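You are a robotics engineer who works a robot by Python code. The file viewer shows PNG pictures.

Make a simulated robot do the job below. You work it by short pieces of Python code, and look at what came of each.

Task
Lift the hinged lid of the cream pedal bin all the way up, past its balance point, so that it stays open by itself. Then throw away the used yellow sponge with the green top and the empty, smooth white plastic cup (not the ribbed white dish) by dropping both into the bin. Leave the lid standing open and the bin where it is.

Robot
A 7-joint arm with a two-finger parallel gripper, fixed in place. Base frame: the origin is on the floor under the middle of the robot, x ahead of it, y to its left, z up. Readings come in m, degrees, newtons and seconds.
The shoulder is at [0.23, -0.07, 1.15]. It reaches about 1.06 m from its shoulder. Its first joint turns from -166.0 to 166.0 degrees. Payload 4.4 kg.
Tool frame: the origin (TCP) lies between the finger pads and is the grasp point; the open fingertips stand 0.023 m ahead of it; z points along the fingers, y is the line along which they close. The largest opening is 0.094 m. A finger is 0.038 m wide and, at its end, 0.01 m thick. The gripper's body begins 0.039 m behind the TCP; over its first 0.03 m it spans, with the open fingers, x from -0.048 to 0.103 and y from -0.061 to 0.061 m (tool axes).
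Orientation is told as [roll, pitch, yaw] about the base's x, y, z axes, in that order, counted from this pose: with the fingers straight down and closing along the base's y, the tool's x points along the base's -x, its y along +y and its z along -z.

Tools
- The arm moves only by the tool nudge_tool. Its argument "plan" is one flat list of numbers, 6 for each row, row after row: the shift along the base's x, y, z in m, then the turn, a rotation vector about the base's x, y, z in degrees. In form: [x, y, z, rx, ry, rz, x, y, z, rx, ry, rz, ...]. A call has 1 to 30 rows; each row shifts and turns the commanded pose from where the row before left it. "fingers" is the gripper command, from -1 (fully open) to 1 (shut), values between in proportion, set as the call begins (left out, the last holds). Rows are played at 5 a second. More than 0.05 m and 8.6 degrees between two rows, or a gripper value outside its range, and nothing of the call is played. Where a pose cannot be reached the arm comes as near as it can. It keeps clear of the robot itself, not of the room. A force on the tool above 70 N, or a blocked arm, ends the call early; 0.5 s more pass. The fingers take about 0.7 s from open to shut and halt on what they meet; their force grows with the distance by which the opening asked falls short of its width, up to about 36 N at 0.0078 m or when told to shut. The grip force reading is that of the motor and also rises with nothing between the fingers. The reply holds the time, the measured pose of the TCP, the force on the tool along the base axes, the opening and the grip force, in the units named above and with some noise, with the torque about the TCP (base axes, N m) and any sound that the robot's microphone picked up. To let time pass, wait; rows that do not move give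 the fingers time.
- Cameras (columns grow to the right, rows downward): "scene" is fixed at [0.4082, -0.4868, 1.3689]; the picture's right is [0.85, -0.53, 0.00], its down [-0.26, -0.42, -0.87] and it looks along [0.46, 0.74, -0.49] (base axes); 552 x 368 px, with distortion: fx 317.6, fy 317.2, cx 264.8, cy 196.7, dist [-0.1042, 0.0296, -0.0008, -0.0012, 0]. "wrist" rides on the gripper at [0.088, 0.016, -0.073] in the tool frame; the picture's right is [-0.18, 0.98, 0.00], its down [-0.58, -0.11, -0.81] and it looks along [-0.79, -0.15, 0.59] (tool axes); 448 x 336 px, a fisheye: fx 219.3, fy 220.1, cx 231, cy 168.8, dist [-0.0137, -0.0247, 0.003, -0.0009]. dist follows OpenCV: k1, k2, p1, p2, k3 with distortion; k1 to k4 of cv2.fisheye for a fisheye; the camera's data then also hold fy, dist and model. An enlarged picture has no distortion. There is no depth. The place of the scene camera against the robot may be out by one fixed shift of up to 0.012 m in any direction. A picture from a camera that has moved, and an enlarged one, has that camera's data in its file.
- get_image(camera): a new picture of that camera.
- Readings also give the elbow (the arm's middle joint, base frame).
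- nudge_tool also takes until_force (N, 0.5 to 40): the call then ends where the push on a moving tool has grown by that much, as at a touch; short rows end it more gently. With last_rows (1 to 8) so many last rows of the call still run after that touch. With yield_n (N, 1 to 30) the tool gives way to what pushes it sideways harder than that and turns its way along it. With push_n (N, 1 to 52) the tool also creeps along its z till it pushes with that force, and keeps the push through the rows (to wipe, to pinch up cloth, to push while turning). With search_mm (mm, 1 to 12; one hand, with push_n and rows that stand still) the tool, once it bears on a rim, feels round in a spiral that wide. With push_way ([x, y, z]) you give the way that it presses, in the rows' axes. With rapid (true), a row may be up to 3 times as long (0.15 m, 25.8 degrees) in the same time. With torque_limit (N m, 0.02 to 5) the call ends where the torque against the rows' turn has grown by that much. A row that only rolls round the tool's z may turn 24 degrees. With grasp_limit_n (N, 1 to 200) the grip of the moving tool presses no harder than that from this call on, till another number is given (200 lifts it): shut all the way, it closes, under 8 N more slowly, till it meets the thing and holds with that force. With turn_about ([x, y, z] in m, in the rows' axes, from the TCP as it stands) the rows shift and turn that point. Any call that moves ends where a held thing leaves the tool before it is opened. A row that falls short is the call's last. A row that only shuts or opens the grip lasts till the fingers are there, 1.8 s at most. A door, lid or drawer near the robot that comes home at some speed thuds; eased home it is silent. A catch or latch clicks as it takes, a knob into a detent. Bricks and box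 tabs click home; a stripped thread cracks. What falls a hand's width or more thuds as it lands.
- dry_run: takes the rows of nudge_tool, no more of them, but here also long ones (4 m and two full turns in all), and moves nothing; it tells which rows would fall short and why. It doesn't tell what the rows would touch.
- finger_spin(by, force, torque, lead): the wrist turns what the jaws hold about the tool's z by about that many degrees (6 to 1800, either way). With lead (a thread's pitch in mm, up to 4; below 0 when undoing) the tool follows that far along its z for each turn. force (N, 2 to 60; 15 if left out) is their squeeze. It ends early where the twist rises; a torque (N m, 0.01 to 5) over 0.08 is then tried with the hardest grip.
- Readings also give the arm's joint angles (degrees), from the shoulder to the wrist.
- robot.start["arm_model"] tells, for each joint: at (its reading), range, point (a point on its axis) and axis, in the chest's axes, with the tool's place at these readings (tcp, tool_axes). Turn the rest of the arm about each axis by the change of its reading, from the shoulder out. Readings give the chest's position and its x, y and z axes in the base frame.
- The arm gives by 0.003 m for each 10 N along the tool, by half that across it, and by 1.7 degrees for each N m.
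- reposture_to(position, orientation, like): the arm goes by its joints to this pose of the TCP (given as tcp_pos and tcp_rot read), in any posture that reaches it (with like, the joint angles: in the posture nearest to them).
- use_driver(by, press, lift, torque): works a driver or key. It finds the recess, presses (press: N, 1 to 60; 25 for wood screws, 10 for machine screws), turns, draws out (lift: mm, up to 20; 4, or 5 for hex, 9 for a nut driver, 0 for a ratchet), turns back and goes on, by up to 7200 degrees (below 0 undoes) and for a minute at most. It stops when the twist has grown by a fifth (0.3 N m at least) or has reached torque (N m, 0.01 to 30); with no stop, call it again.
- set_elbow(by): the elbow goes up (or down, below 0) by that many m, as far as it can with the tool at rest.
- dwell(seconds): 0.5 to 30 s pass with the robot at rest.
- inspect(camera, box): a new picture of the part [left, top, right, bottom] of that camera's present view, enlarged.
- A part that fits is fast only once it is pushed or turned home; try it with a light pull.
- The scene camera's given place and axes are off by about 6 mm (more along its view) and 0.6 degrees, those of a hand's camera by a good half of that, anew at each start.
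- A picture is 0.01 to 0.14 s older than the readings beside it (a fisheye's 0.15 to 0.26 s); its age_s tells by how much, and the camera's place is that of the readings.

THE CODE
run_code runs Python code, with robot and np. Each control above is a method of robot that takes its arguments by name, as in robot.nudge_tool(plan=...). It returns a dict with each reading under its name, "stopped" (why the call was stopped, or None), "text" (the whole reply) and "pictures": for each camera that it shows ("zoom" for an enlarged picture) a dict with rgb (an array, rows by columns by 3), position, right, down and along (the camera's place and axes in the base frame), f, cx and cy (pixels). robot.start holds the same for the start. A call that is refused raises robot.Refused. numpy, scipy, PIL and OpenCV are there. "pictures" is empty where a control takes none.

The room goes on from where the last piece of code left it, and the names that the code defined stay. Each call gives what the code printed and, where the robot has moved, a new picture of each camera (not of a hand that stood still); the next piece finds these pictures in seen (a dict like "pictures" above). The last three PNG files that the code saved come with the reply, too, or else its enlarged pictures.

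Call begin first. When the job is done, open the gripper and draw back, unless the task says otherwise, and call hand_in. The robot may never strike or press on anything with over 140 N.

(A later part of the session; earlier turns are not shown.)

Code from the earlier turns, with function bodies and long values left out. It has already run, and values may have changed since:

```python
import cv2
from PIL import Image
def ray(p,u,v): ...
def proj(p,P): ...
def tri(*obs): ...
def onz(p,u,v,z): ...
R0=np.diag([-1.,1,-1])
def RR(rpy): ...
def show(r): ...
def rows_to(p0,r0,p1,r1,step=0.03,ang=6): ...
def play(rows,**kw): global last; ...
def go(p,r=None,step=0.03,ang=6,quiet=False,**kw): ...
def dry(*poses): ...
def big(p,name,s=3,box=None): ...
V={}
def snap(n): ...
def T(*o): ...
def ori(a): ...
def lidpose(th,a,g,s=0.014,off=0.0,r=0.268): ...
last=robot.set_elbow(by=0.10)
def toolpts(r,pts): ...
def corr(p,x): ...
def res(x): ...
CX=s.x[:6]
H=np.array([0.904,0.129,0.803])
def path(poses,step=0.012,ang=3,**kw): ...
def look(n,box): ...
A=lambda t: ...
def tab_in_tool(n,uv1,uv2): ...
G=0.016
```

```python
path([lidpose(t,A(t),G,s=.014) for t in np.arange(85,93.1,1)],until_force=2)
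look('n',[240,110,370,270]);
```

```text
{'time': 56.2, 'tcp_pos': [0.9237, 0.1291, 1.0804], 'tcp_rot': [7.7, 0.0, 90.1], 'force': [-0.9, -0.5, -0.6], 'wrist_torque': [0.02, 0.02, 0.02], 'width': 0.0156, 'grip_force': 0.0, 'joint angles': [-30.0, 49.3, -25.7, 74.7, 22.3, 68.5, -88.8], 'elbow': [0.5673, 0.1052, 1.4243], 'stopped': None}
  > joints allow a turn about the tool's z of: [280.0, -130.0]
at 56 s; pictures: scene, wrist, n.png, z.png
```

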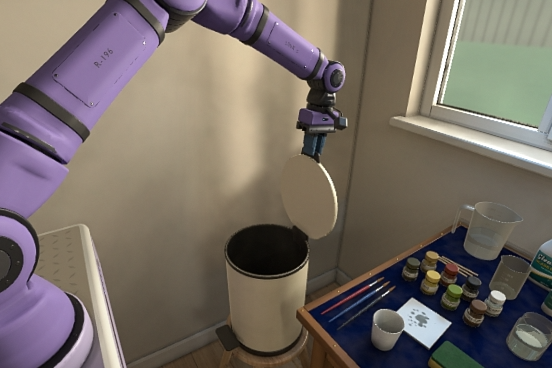

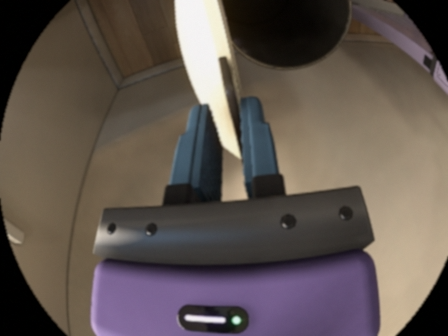

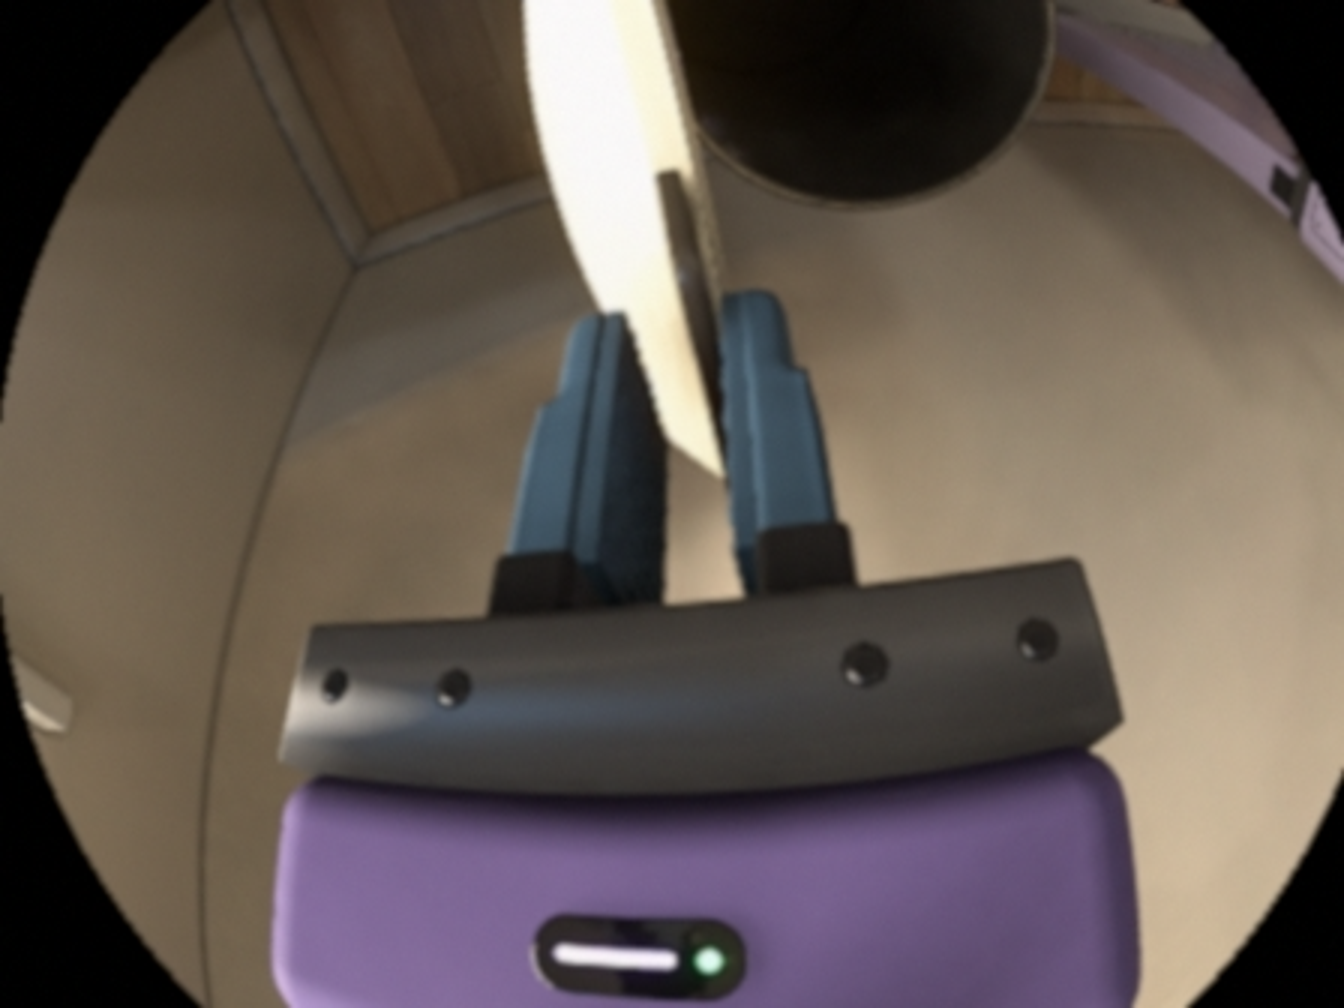

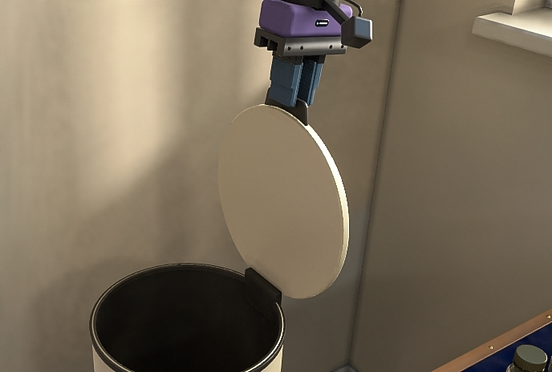

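```python
def tabpos(p):
    g=p['rgb'].astype(float).mean(2)[62:72].mean(0)
    return 195+int(np.argmin(g[195:232]-0.5*(g[190:227]+g[200:237]))), g[200:240:2].round().astype(int).tolist()
ref=robot.inspect(camera='scene',box=[215,235,275,285])['pictures']['zoom']['rgb']
def binshift():
    c=robot.inspect(camera='scene',box=[215,235,275,285])['pictures']['zoom']['rgb']
    a=cv2.cvtColor(ref,cv2.COLOR_RGB2GRAY).astype(np.float32);b=cv2.cvtColor(c,cv2.COLOR_RGB2GRAY).astype(np.float32)
    h,w=a.shape;m=cv2.matchTemplate(b,a[40:h-40,40:w-40],cv2.TM_CCOEFF_NORMED);y,x=np.unravel_index(m.argmax(),m.shape)
    return int(x-40),int(y-40)
print(tabpos(V['n']))
for t in (95,97,99):
    go(*lidpose(t,A(t),G,s=.014),step=0.003,quiet=True,until_force=2)
    st=last['stopped'];d=robot.dwell(seconds=0.8)
    bs=binshift();tp=tabpos(snap('o'))
    print(t,st,d['force'],d['wrist_torque'],bs,tp)
    if st or abs(bs[0])>2 or abs(d['force'][0])>1.5: break
look('o',[240,110,370,270]);
```

```text
(223, [248, 247, 247, 248, 247, 247, 247, 247, 247, 229, 147, 76, 66, 60, 69, 89, 103, 102, 90, 73])
95 None [-0.4, 0.4, -0.2] [0.01, -0.03, 0.0] (0, 0) (219, [254, 254, 254, 255, 254, 255, 254, 231, 140, 78, 70, 69, 101, 133, 129, 111, 97, 77, 74, 75])
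97 stopped in row 3: the force on the tool changed by as much as was asked; the commanded pose now lies on the row's line, as far along as the tool got [0.5, -0.1, 0.1] [0.01, -0.02, -0.02] (0, 0) (222, [255, 255, 255, 255, 255, 255, 255, 255, 254, 224, 116, 82, 75, 71, 94, 125, 129, 115, 98, 87])
at 60 s; pictures: scene, wrist, o.png, z.png
```

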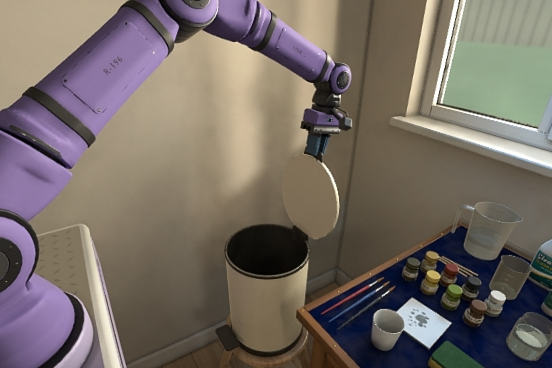

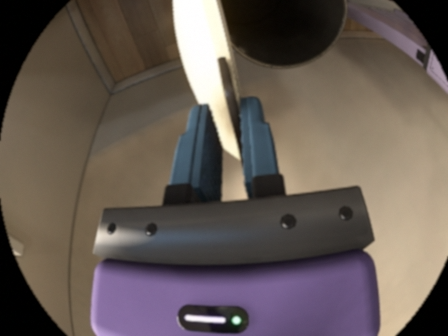

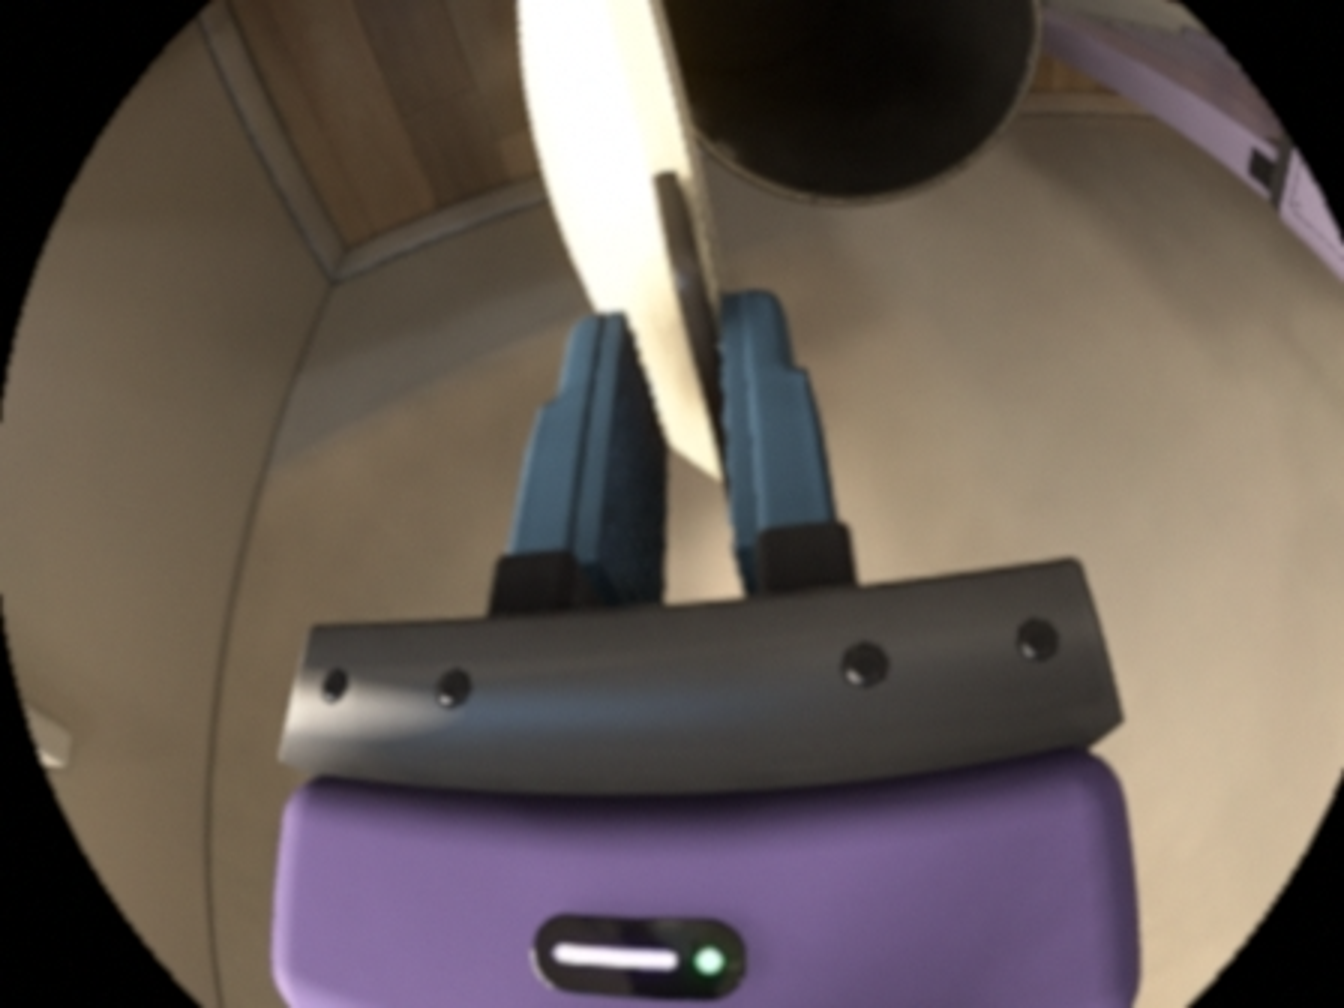

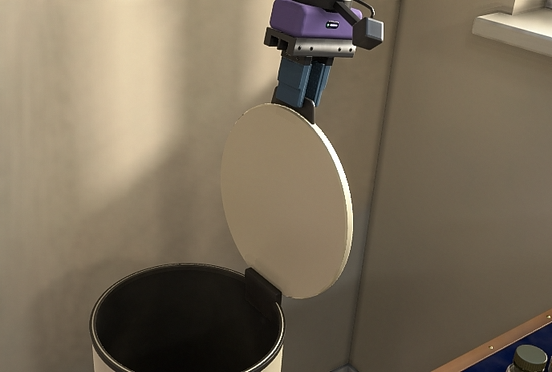

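```python
show(last)
def cur_th():
    ts=np.arange(80,125,0.1);return ts[np.argmin([np.linalg.norm(lidpose(t,A(t),G,s=.014)[0]-last['tcp_pos']) for t in ts])]
t=cur_th();print(t)
for i in range(5):
    t+=0.45
    go(*lidpose(t,A(t),G,s=.014),step=0.003,quiet=True,until_force=3)
    st=last['stopped'];d=robot.dwell(seconds=1.0)
    bs=binshift();tp=tabpos(snap('o'))
    print(round(t,1),last['tcp_pos'],st,d['force'],d['wrist_torque'],bs,tp)
    if st or abs(bs[0])>2 or abs(d['force'][0])>1.5: break
look('o',[240,110,370,270]);
```

```text
{'time': 59.3, 'tcp_pos': [0.9363, 0.1281, 1.0762], 'tcp_rot': [10.8, -0.2, 90.0], 'force': [0.4, 0.3, -1.1], 'wrist_torque': [-0.01, 0.01, 0.01], 'width': 0.0156, 'grip_force': 0.1, 'joint angles': [-28.2, 51.9, -24.8, 69.9, 22.4, 73.4, -88.3], 'elbow': [0.583, 0.097, 1.4073], 'stopped': "stopped in row 3: the force on the tool changed by as much as was asked; the commanded pose now lies on the row's line, as far along as the tool got"}
  > joints allow a turn about the tool's z of: [280.0, -120.0]
  > stopped in row 3: the force on the tool changed by as much as was asked; the commanded pose now lies on the row's line, as far along as the tool got
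95.49999999999912
95.9 [0.9365, 0.1279, 1.0765] stopped in row 1: the force on the tool changed by as much as was asked; the commanded pose now lies on the row's line, as far along as the tool got [0.2, -0.6, -0.3] [-0.03, -0.02, -0.01] (0, 0) (222, [240, 240, 239, 239, 239, 239, 239, 239, 236, 187, 97, 68, 62, 60, 82, 108, 109, 93, 79, 71])
at 62 s; pictures: scene, wrist, o.png, z.png
```

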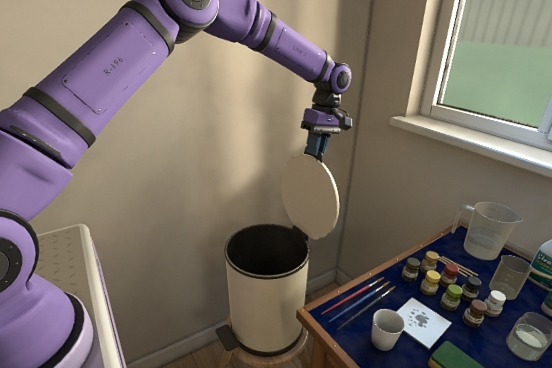

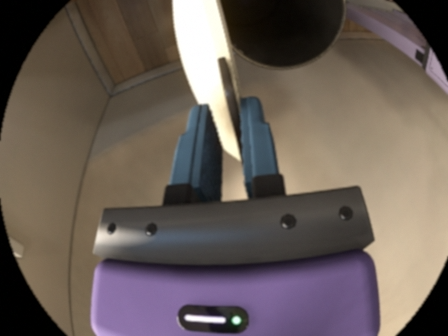

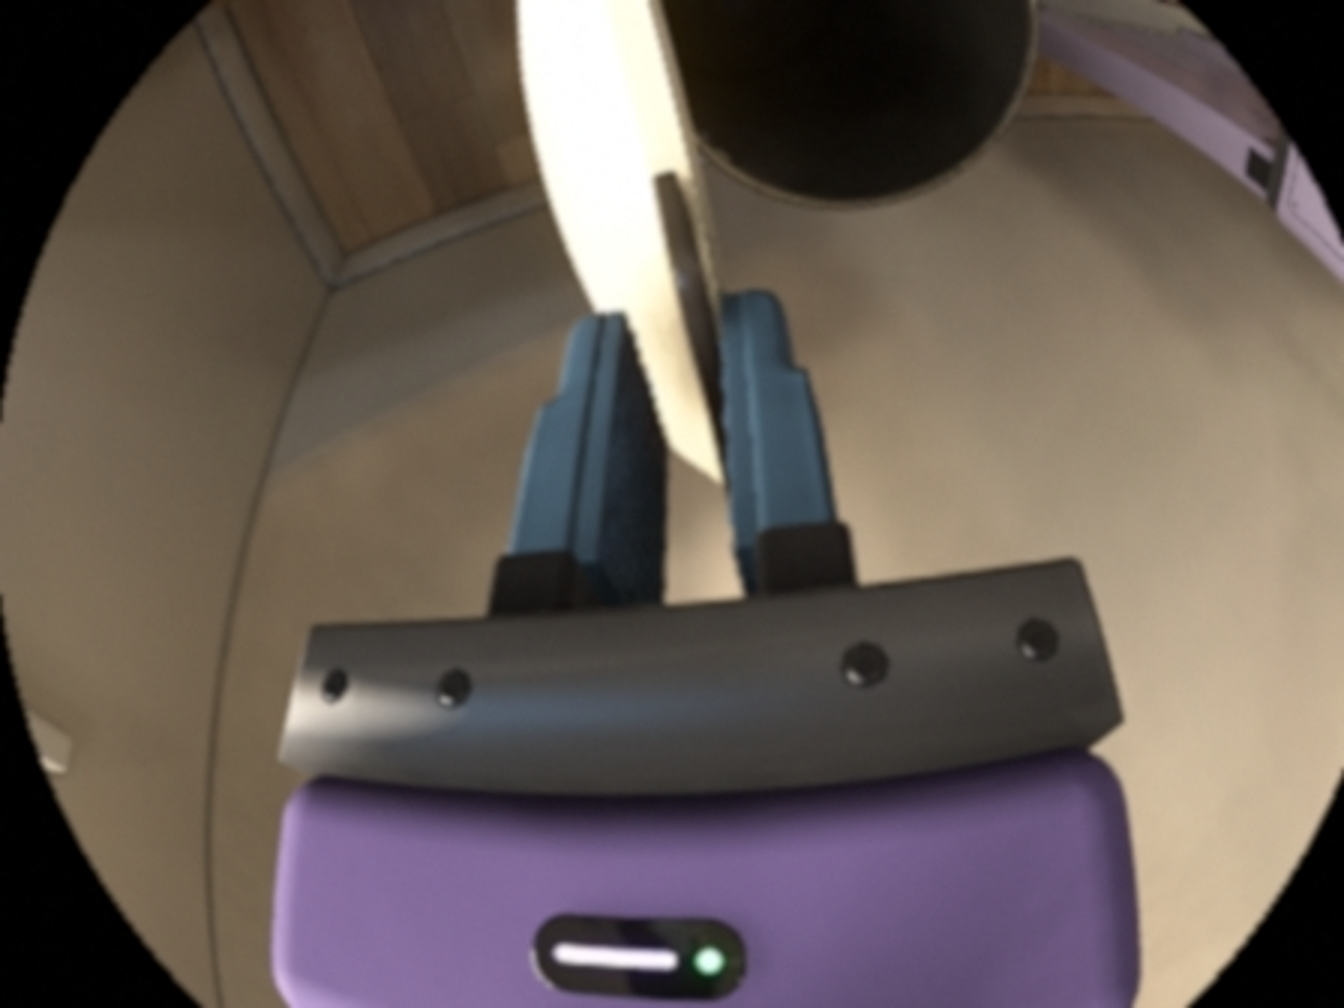

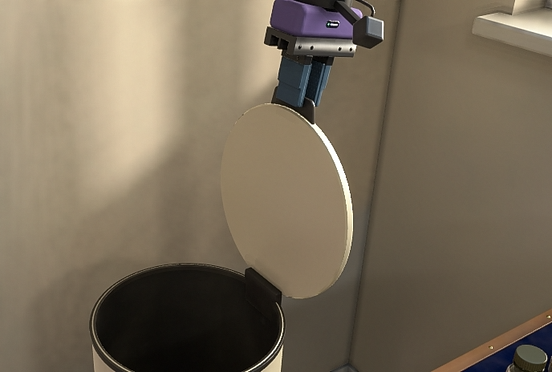

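```python
last=robot.nudge_tool(plan=[0]*12,fingers=0.4);show(last)
last=robot.nudge_tool(plan=[0]*12,fingers=0.0)
robot.dwell(seconds=2)
z1=robot.inspect(camera='scene',box=[240,110,370,270])['pictures']['zoom'];Image.fromarray(z1['rgb']).save('z1.png')
p=np.array(last['tcp_pos'])
go(p+[0.008,0,0.06],step=0.01,until_force=4)
robot.dwell(seconds=2)
look('p',[240,110,370,270]);print(binshift())
```

```text
{'time': 62.9, 'tcp_pos': [0.9367, 0.1286, 1.0764], 'tcp_rot': [10.9, -0.3, 90.1], 'force': [-0.5, 0.4, -0.3], 'wrist_torque': [0.04, 0.01, 0.0], 'width': 0.0288, 'grip_force': 0.1, 'joint angles': [-28.2, 52.0, -24.7, 69.7, 22.3, 73.6, -88.3], 'elbow': [0.5796, 0.0994, 1.4069], 'stopped': None}
  > mean force: [0.12, 0.39, -0.11]
  > joints allow a turn about the tool's z of: [280.0, -120.0]
{'time': 68.7, 'tcp_pos': [0.9432, 0.1288, 1.1372], 'tcp_rot': [11.0, -0.2, 90.0], 'force': [1.1, -0.1, 0.2], 'wrist_torque': [0.02, -0.01, -0.01], 'width': 0.0475, 'grip_force': 0.0, 'joint angles': [-27.2, 49.7, -24.5, 64.9, 20.6, 80.1, -86.7], 'elbow': [0.5757, 0.0874, 1.4215], 'stopped': None}
  > joints allow a turn about the tool's z of: [280.0, -120.0]
(0, 0)
at 71 s; pictures: scene, wrist, z1.png, p.png, z.png
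```

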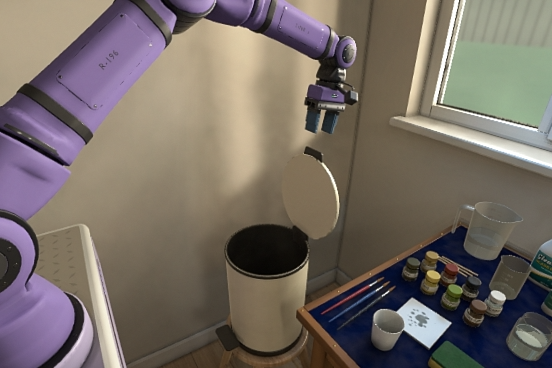

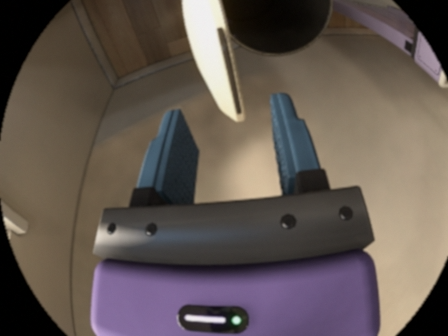

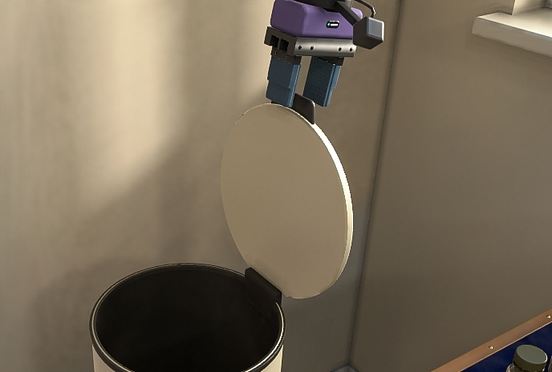

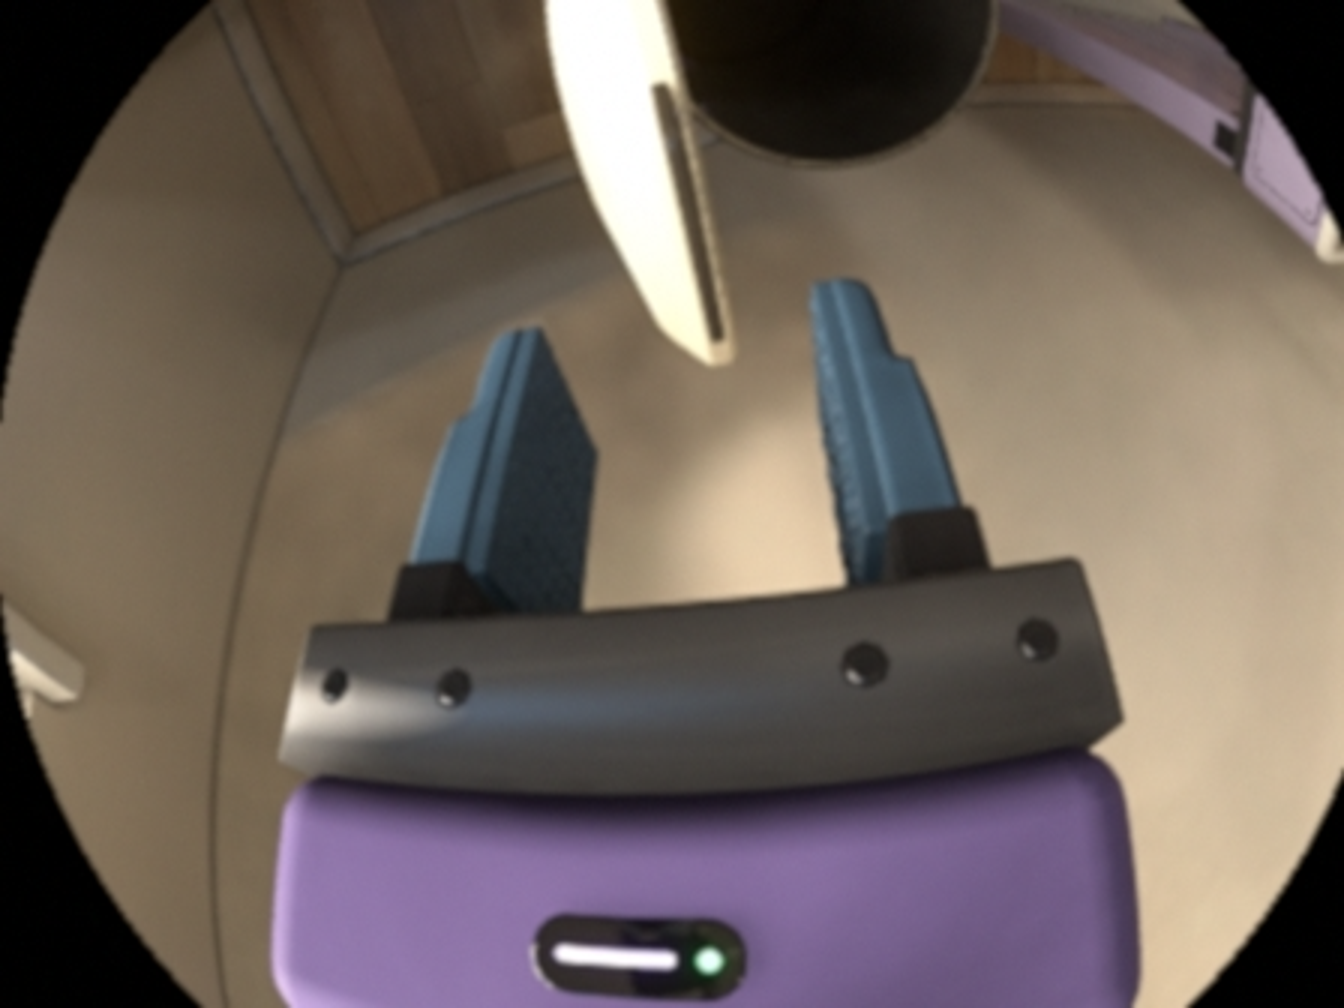

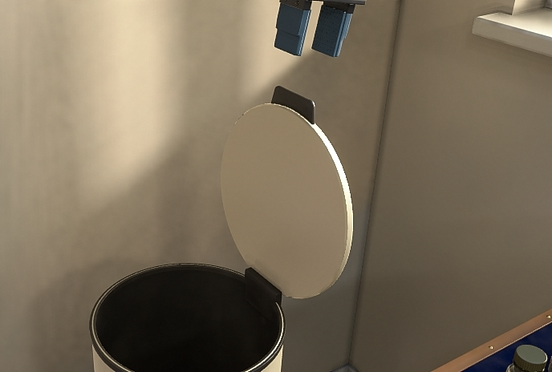

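```python
go([0.90,-0.12,1.16],[0,0,60],fingers=-1,quiet=True)
go([0.86,-0.32,1.05],[0,20,0],quiet=True)
go([0.86,-0.34,0.97],[0,25,0])
big(snap('q'),'q.png')
go([0.88,-0.55,1.0],[0,20,-30])
big(snap('r'),'r.png')
```

```text
{'time': 76.5, 'tcp_pos': [0.8621, -0.338, 0.9727], 'tcp_rot': [-0.5, 25.0, 0.0], 'force': [0.1, -0.4, -0.2], 'wrist_torque': [0.02, 0.02, -0.02], 'width': 0.0937, 'grip_force': 0.0, 'joint angles': [-3.5, 65.8, -46.4, 74.0, 29.9, 77.7, -42.5], 'elbow': [0.6685, -0.0743, 1.3122], 'stopped': None}
  > joints allow a turn about the tool's z of: [230.0, -180.0]
{'time': 79.7, 'tcp_pos': [0.8769, -0.5529, 0.9978], 'tcp_rot': [0.1, 19.9, -29.9], 'force': [0.5, -0.5, 0.2], 'wrist_torque': [0.02, -0.01, 0.0], 'width': 0.0937, 'grip_force': 0.2, 'joint angles': [24.9, 77.3, -45.0, 34.4, 38.6, 96.8, -18.7], 'elbow': [0.6334, -0.2928, 1.2231], 'stopped': None}
  > joints allow a turn about the tool's z of: [190.0, -160.0]
at 80 s; pictures: scene, wrist, q.png, r.png
```

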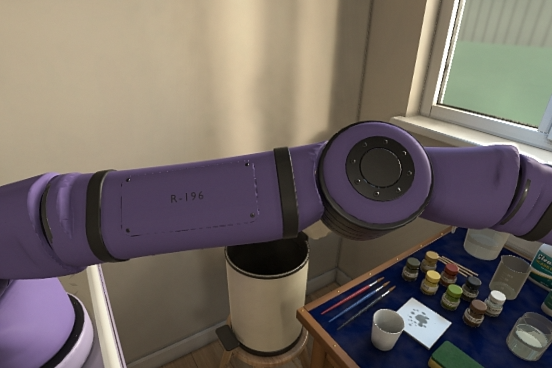

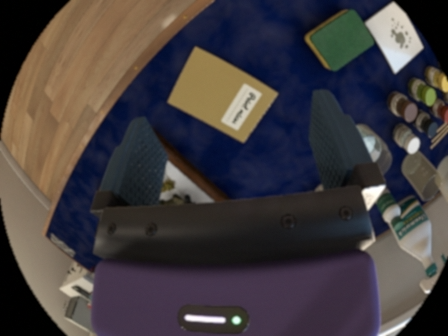

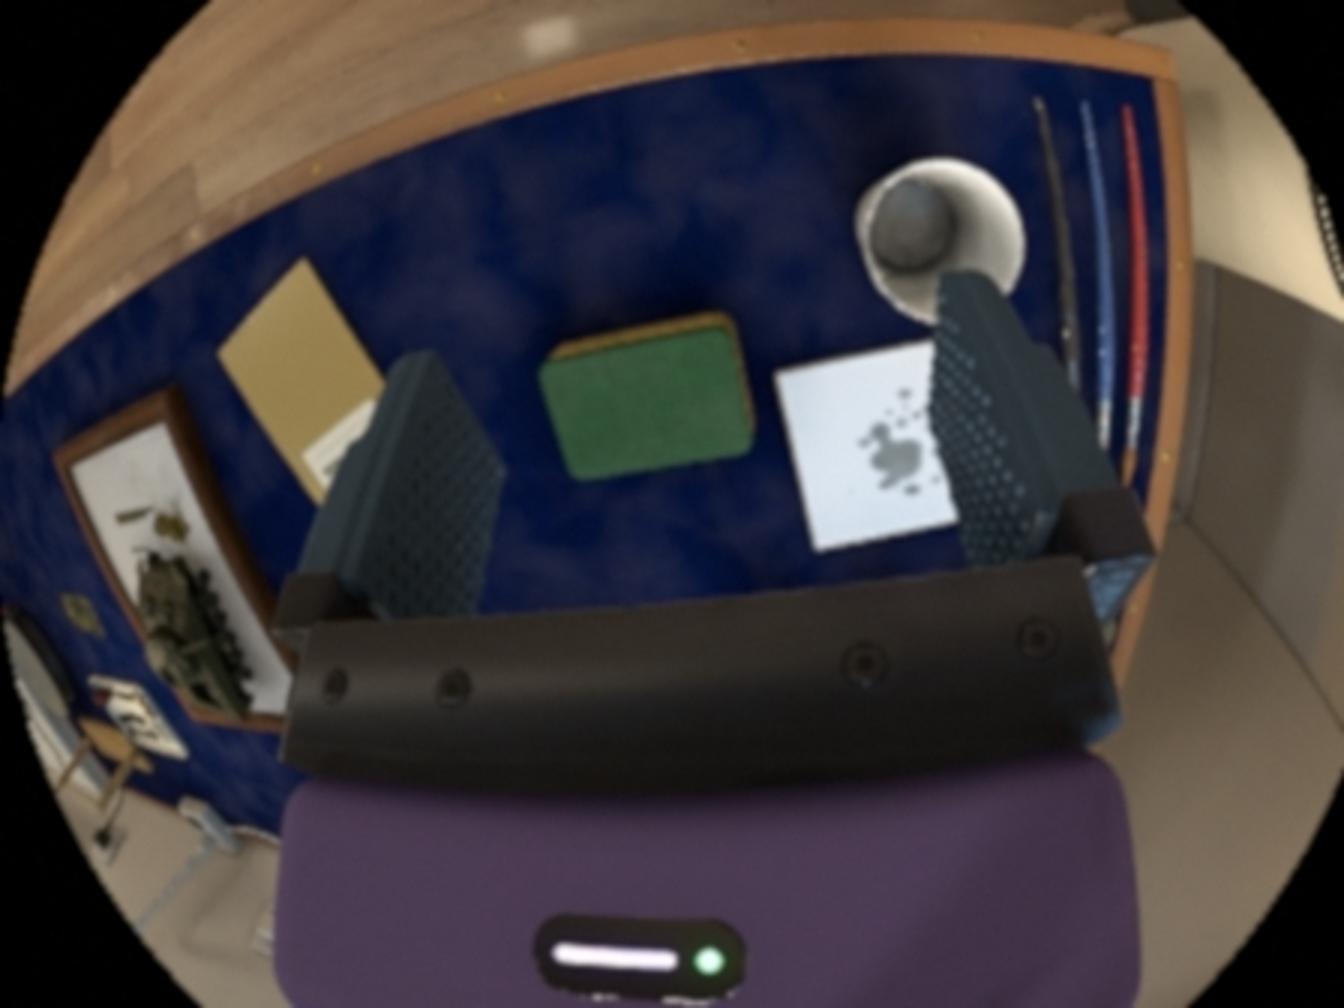

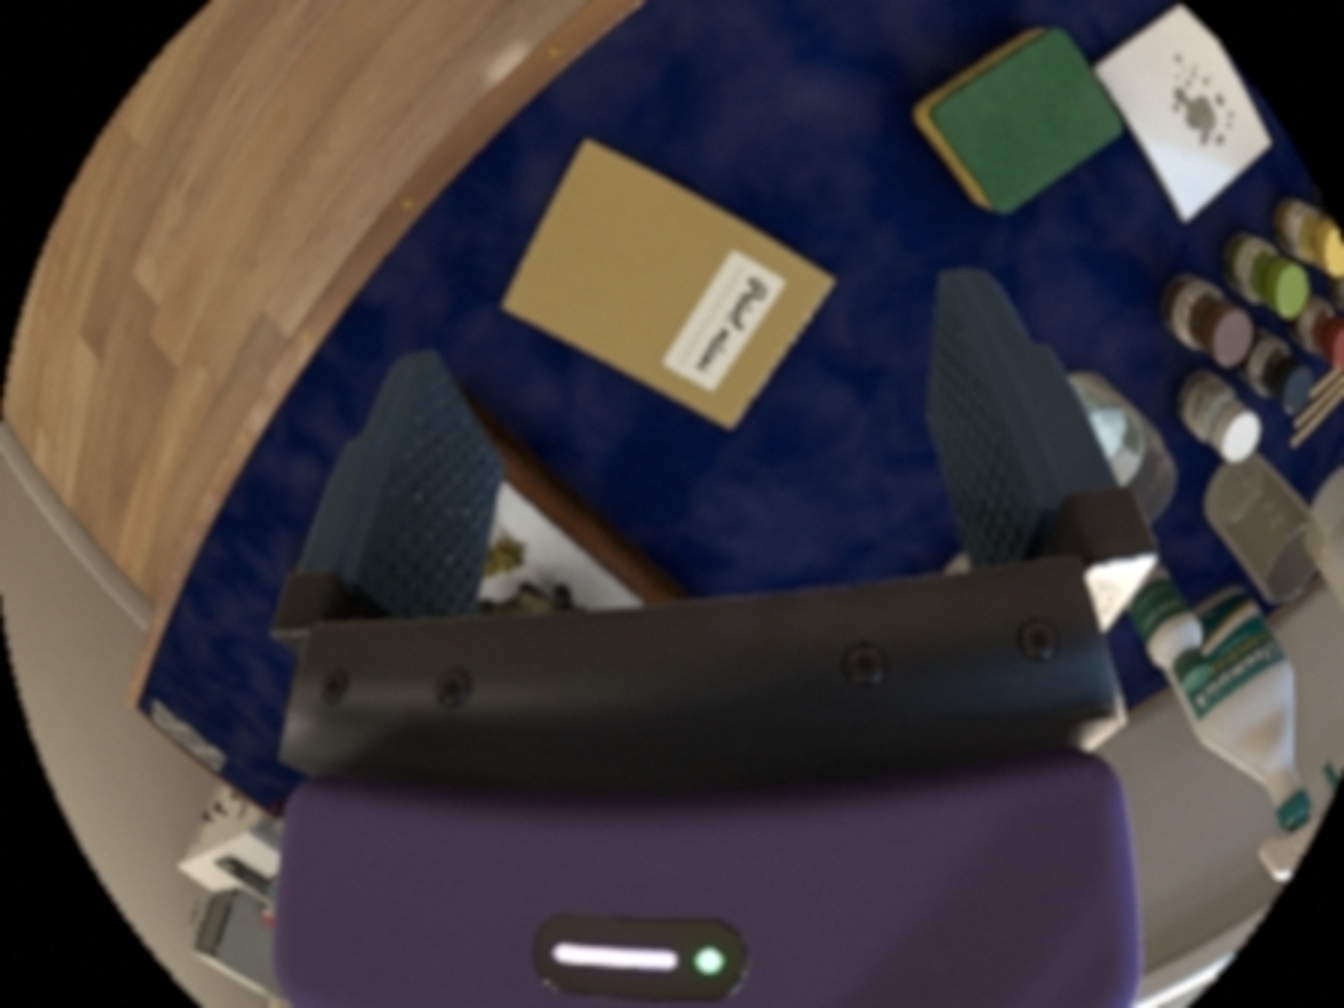

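```python
def TC(*o): return tri(*[(corr(V[n],CX),(u-1)/3,(v-1)/3) for n,u,v in o])
def OZ(n,u,v,z): return onz(corr(V[n],CX),(u-1)/3,(v-1)/3,z)
print('sp1',TC(('q',537,367),('r',927,112)))
print('sp2',TC(('q',727,322),('r',1053,24)))
print('sp3',TC(('q',753,452),('r',1127,130)))
print('sp4',TC(('q',573,483),('r',1003,217)))
print('paper',TC(('q',775,373),('r',1094,68),('d',169,506)),TC(('q',816,552),('r',1186,222),('d',200,639)))
print('note',TC(('q',304,256),('r',587,137)),TC(('q',217,354),('r',501,305)))
print('nail',TC(('q',500,97),('r',556,51)),TC(('q',317,168),('r',408,204)))
go([0.88,-0.40,0.98],[0,20,30],quiet=True)
go([0.92,-0.38,0.93],[0,15,90])
big(snap('s'),'s.png')
z=robot.inspect(camera='scene',box=[355,295,485,368])['pictures']['zoom'];Image.fromarray(z['rgb']).save('z.png')
```

```text
sp1 (array([ 0.8889, -0.4366,  0.7844]), [0.0011, 0.0011])
sp2 (array([ 0.883 , -0.3439,  0.7797]), [0.0008, 0.0008])
sp3 (array([ 0.9478, -0.3401,  0.7851]), [0.0, 0.0])
sp4 (array([ 0.9522, -0.4332,  0.7851]), [0.0008, 0.0008])
paper (array([ 0.918 , -0.3238,  0.7556]), [0.0013, 0.0009, 0.0008]) (array([ 1.0262, -0.312 ,  0.757 ]), [0.0012, 0.0005, 0.001])
note (array([ 0.7997, -0.5743,  0.758 ]), [0.001, 0.001]) (array([ 0.8356, -0.6722,  0.7591]), [0.002, 0.002])
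nail (array([ 0.6392, -0.6098,  0.2664]), [0.0138, 0.0138]) (array([ 0.6509, -0.8733,  0.3104]), [0.0125, 0.0125])
{'time': 84.9, 'tcp_pos': [0.919, -0.3765, 0.9318], 'tcp_rot': [-0.5, 15.1, 90.2], 'force': [0.3, 0.0, 0.9], 'wrist_torque': [-0.03, -0.02, 0.0], 'width': 0.0937, 'grip_force': 0.0, 'joint angles': [4.6, 60.2, -27.7, 78.8, 15.1, 39.6, -119.6], 'elbow': [0.6522, -0.1233, 1.3497], 'stopped': None}
  > joints allow a turn about the tool's z of: [320.0, -100.0]
at 85 s; pictures: scene, wrist, s.png, z.png
```

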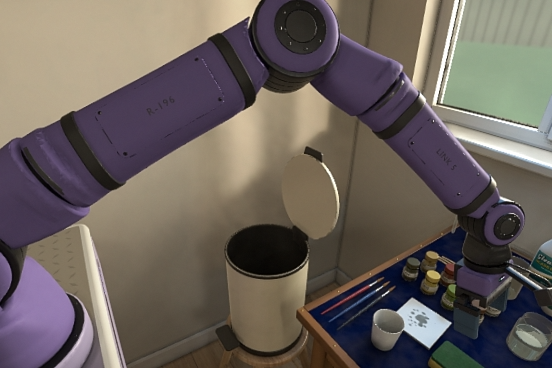

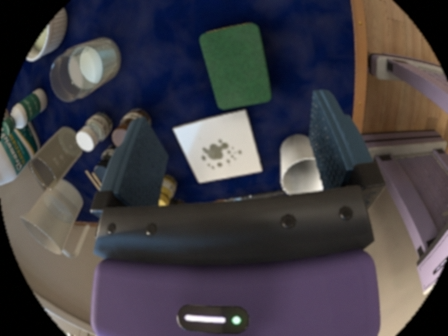

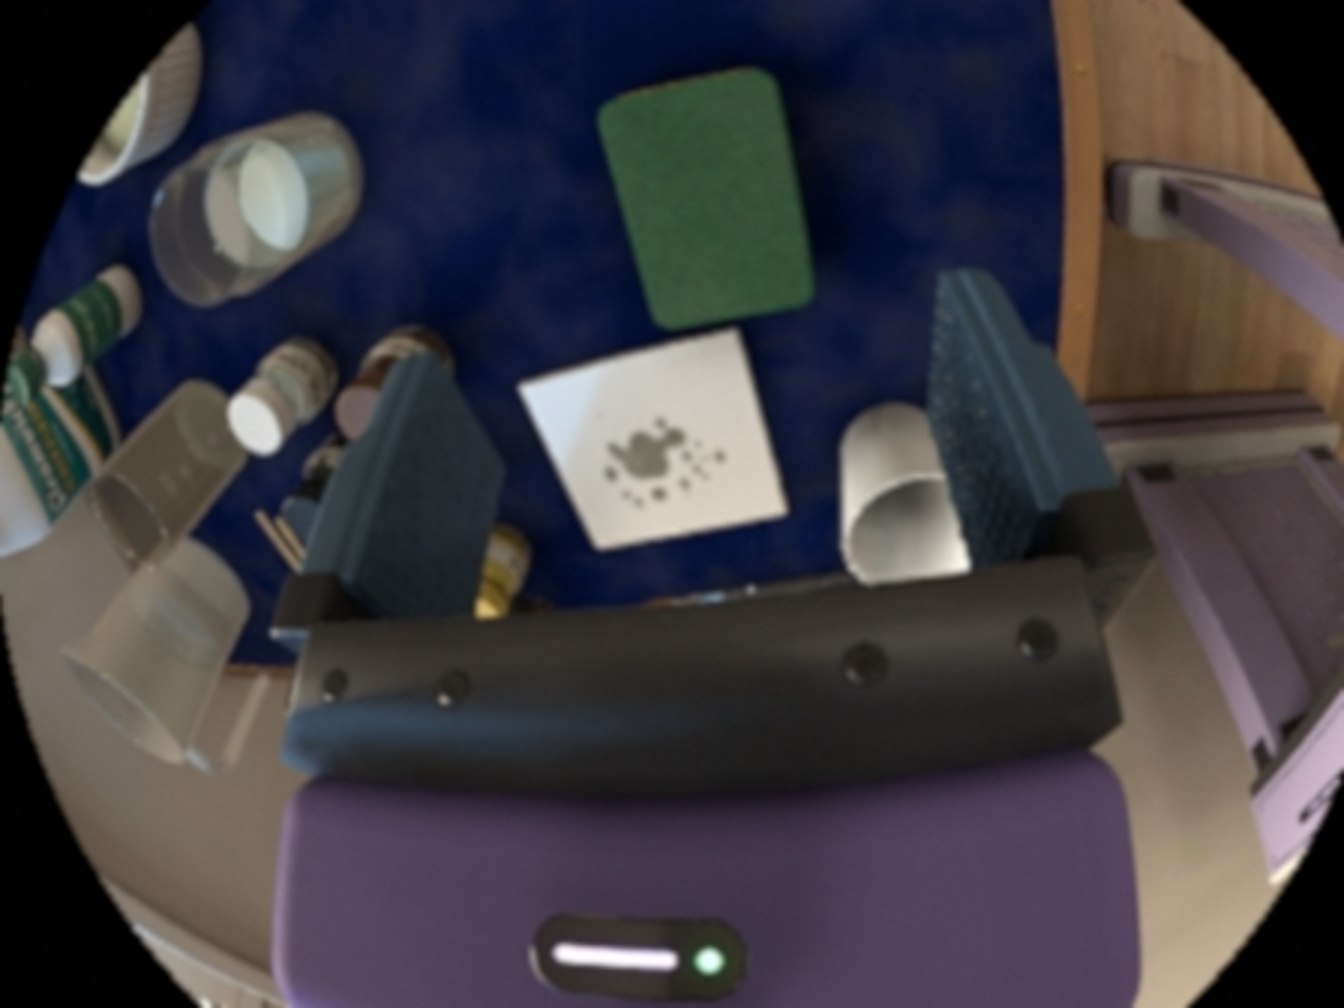

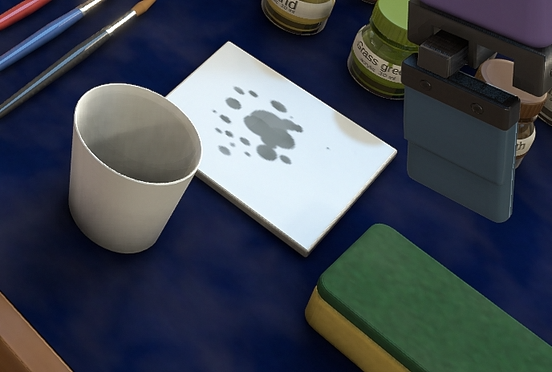

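```python
sp=[TC(('q',537,367),('r',927,112),('s',773,62))[0],TC(('q',727,322),('r',1053,24),('s',818,303))[0],TC(('q',753,452),('r',1127,130),('s',657,334))[0],TC(('q',573,483),('r',1003,217),('s',594,106))[0]]
print(np.array(sp),np.mean(sp,0))
c=np.mean(sp,0);d=sp[1]+sp[2]-sp[0]-sp[3];yw=np.degrees(np.arctan2(d[1],d[0]));print(yw)
go([c[0],c[1],0.83],[0,0,yw],step=0.015)
big(snap('t'),'t.png')
z=robot.inspect(camera='scene',box=[380,270,520,368])['pictures']['zoom'];Image.fromarray(z['rgb']).save('z.png')
```

```text
[[ 0.8896 -0.4375  0.7828]
 [ 0.8838 -0.343   0.7791]
 [ 0.949  -0.3396  0.7842]
 [ 0.9536 -0.4333  0.7837]] [ 0.919   -0.38835  0.78245]
93.16296850189512
{'time': 86.8, 'tcp_pos': [0.9192, -0.3888, 0.8298], 'tcp_rot': [0.3, 0.1, 93.1], 'force': [-0.7, 0.7, 0.0], 'wrist_torque': [-0.01, -0.02, -0.01], 'width': 0.0937, 'grip_force': 0.1, 'joint angles': [16.1, 69.2, -16.0, 69.6, 21.4, 44.2, -130.7], 'elbow': [0.6568, -0.2046, 1.2754], 'stopped': None}
  > joints allow a turn about the tool's z of: [320.0, -80.0]
at 87 s; pictures: scene, wrist, t.png, z.png
```

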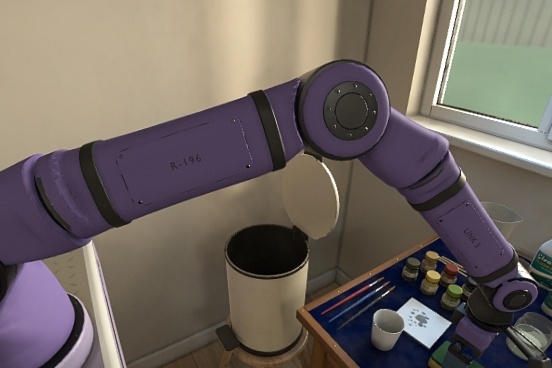

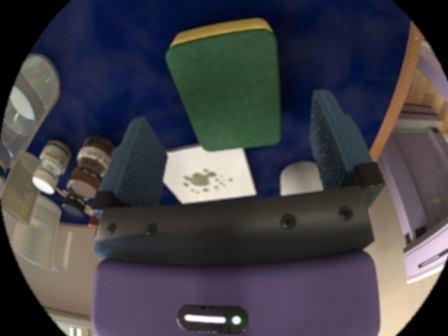

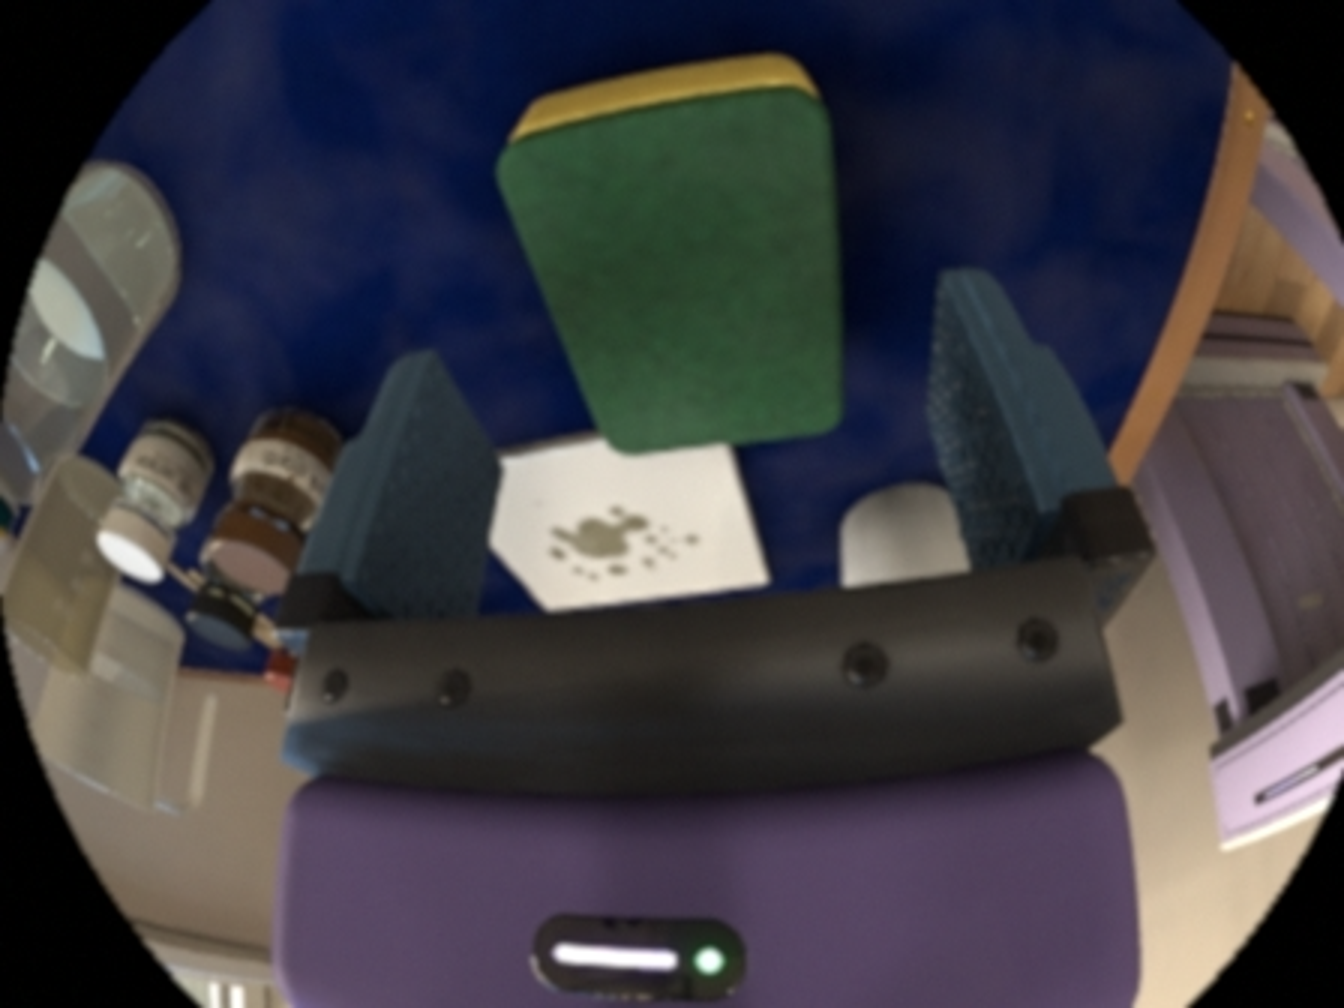

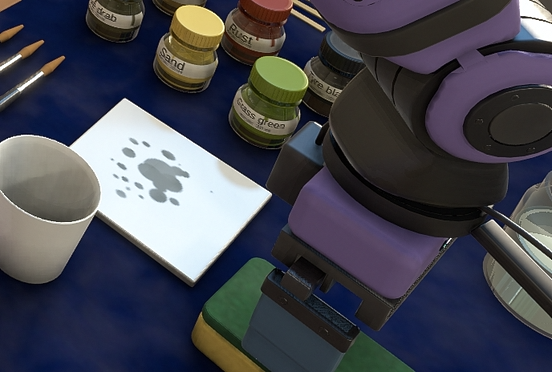

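```python
go([c[0],c[1],0.781],[0,0,yw],step=0.008,until_force=5)
last=robot.nudge_tool(plan=[0]*18,fingers=1,grasp_limit_n=10);show(last)
big(snap('u'),'u.png')
go([c[0],c[1],0.86],[0,0,yw],step=0.012)
```

```text
{'time': 89.2, 'tcp_pos': [0.9196, -0.3886, 0.7795], 'tcp_rot': [-0.1, -0.2, 93.1], 'force': [-0.7, 0.0, 0.0], 'wrist_torque': [0.0, 0.0, 0.0], 'width': 0.0937, 'grip_force': 0.1, 'joint angles': [17.2, 73.8, -14.4, 66.9, 21.4, 41.6, -130.7], 'elbow': [0.6672, -0.2179, 1.2395], 'stopped': None}
  > joints allow a turn about the tool's z of: [320.0, -80.0]
{'time': 93.4, 'tcp_pos': [0.9185, -0.3895, 0.7789], 'tcp_rot': [0.0, -0.4, 93.2], 'force': [-0.1, 0.6, -0.8], 'wrist_torque': [0.02, 0.01, 0.01], 'width': 0.0524, 'grip_force': 5.6, 'joint angles': [17.4, 73.9, -14.2, 66.6, 21.2, 42.1, -130.6], 'elbow': [0.6639, -0.2188, 1.2374], 'stopped': None}
  > mean force: [0.02, -0.03, -0.01]
  > joints allow a turn about the tool's z of: [320.0, -80.0]
{'time': 95.3, 'tcp_pos': [0.9188, -0.3854, 0.8599], 'tcp_rot': [-0.1, 0.2, 93.1], 'force': [0.1, -0.2, -0.2], 'wrist_torque': [-0.01, 0.03, 0.0], 'width': 0.0524, 'grip_force': 6.4, 'joint angles': [15.7, 65.8, -16.1, 71.8, 20.8, 44.8, -130.6], 'elbow': [0.6542, -0.2015, 1.3043], 'stopped': None}
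  > joints allow a turn about the tool's z of: [320.0, -80.0]
at 95 s; pictures: scene, wrist, u.png
```

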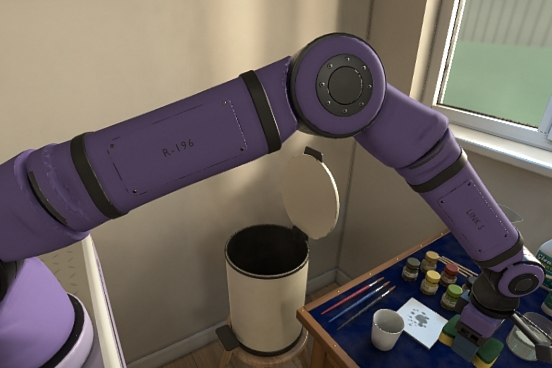

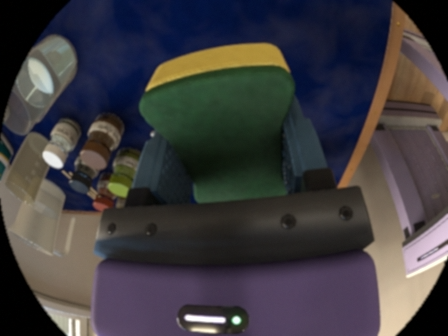

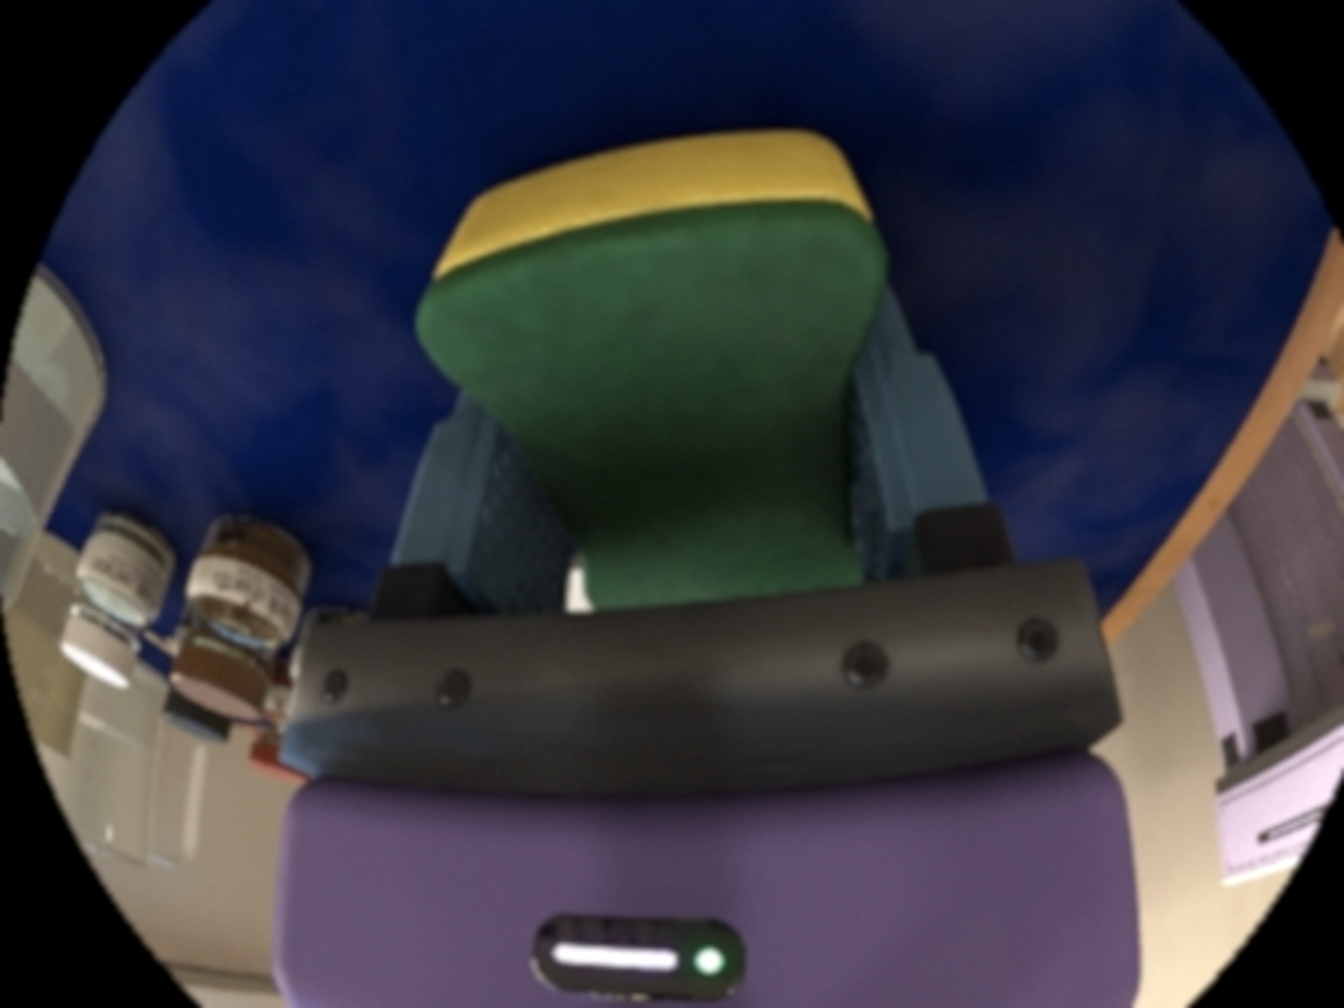

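```python
path([([0.90,-0.385,0.95],[0,0,92]),([0.76,-0.15,0.95],[0,0,90]),([0.77,0.132,0.93],[0,0,90])],step=0.025)
go([0.772,0.132,0.86],[0,0,90],step=0.015)
look('v',[200,120,360,300]);
```

```text
{'time': 102.0, 'tcp_pos': [0.7703, 0.1314, 0.9333], 'tcp_rot': [0.1, 0.1, 90.0], 'force': [-0.1, -0.5, 0.4], 'wrist_torque': [0.0, 0.0, 0.0], 'width': 0.0524, 'grip_force': 5.9, 'joint angles': [-34.6, 45.0, -18.5, 109.5, 26.7, 29.7, -92.3], 'elbow': [0.5323, 0.1189, 1.4533], 'stopped': None}
  > joints allow a turn about the tool's z of: [300.0, -160.0]
{'time': 103.5, 'tcp_pos': [0.7703, 0.1301, 0.8555], 'tcp_rot': [0.1, 0.1, 90.0], 'force': [-0.5, 1.0, -0.8], 'wrist_torque': [0.0, 0.0, 0.02], 'width': 0.0524, 'grip_force': 6.0, 'joint angles': [-31.4, 52.6, -14.2, 108.1, 29.8, 22.9, -95.1], 'elbow': [0.5719, 0.1274, 1.4015], 'stopped': None}
  > joints allow a turn about the tool's z of: [300.0, -160.0]
at 104 s; pictures: scene, wrist, v.png, z.png
```

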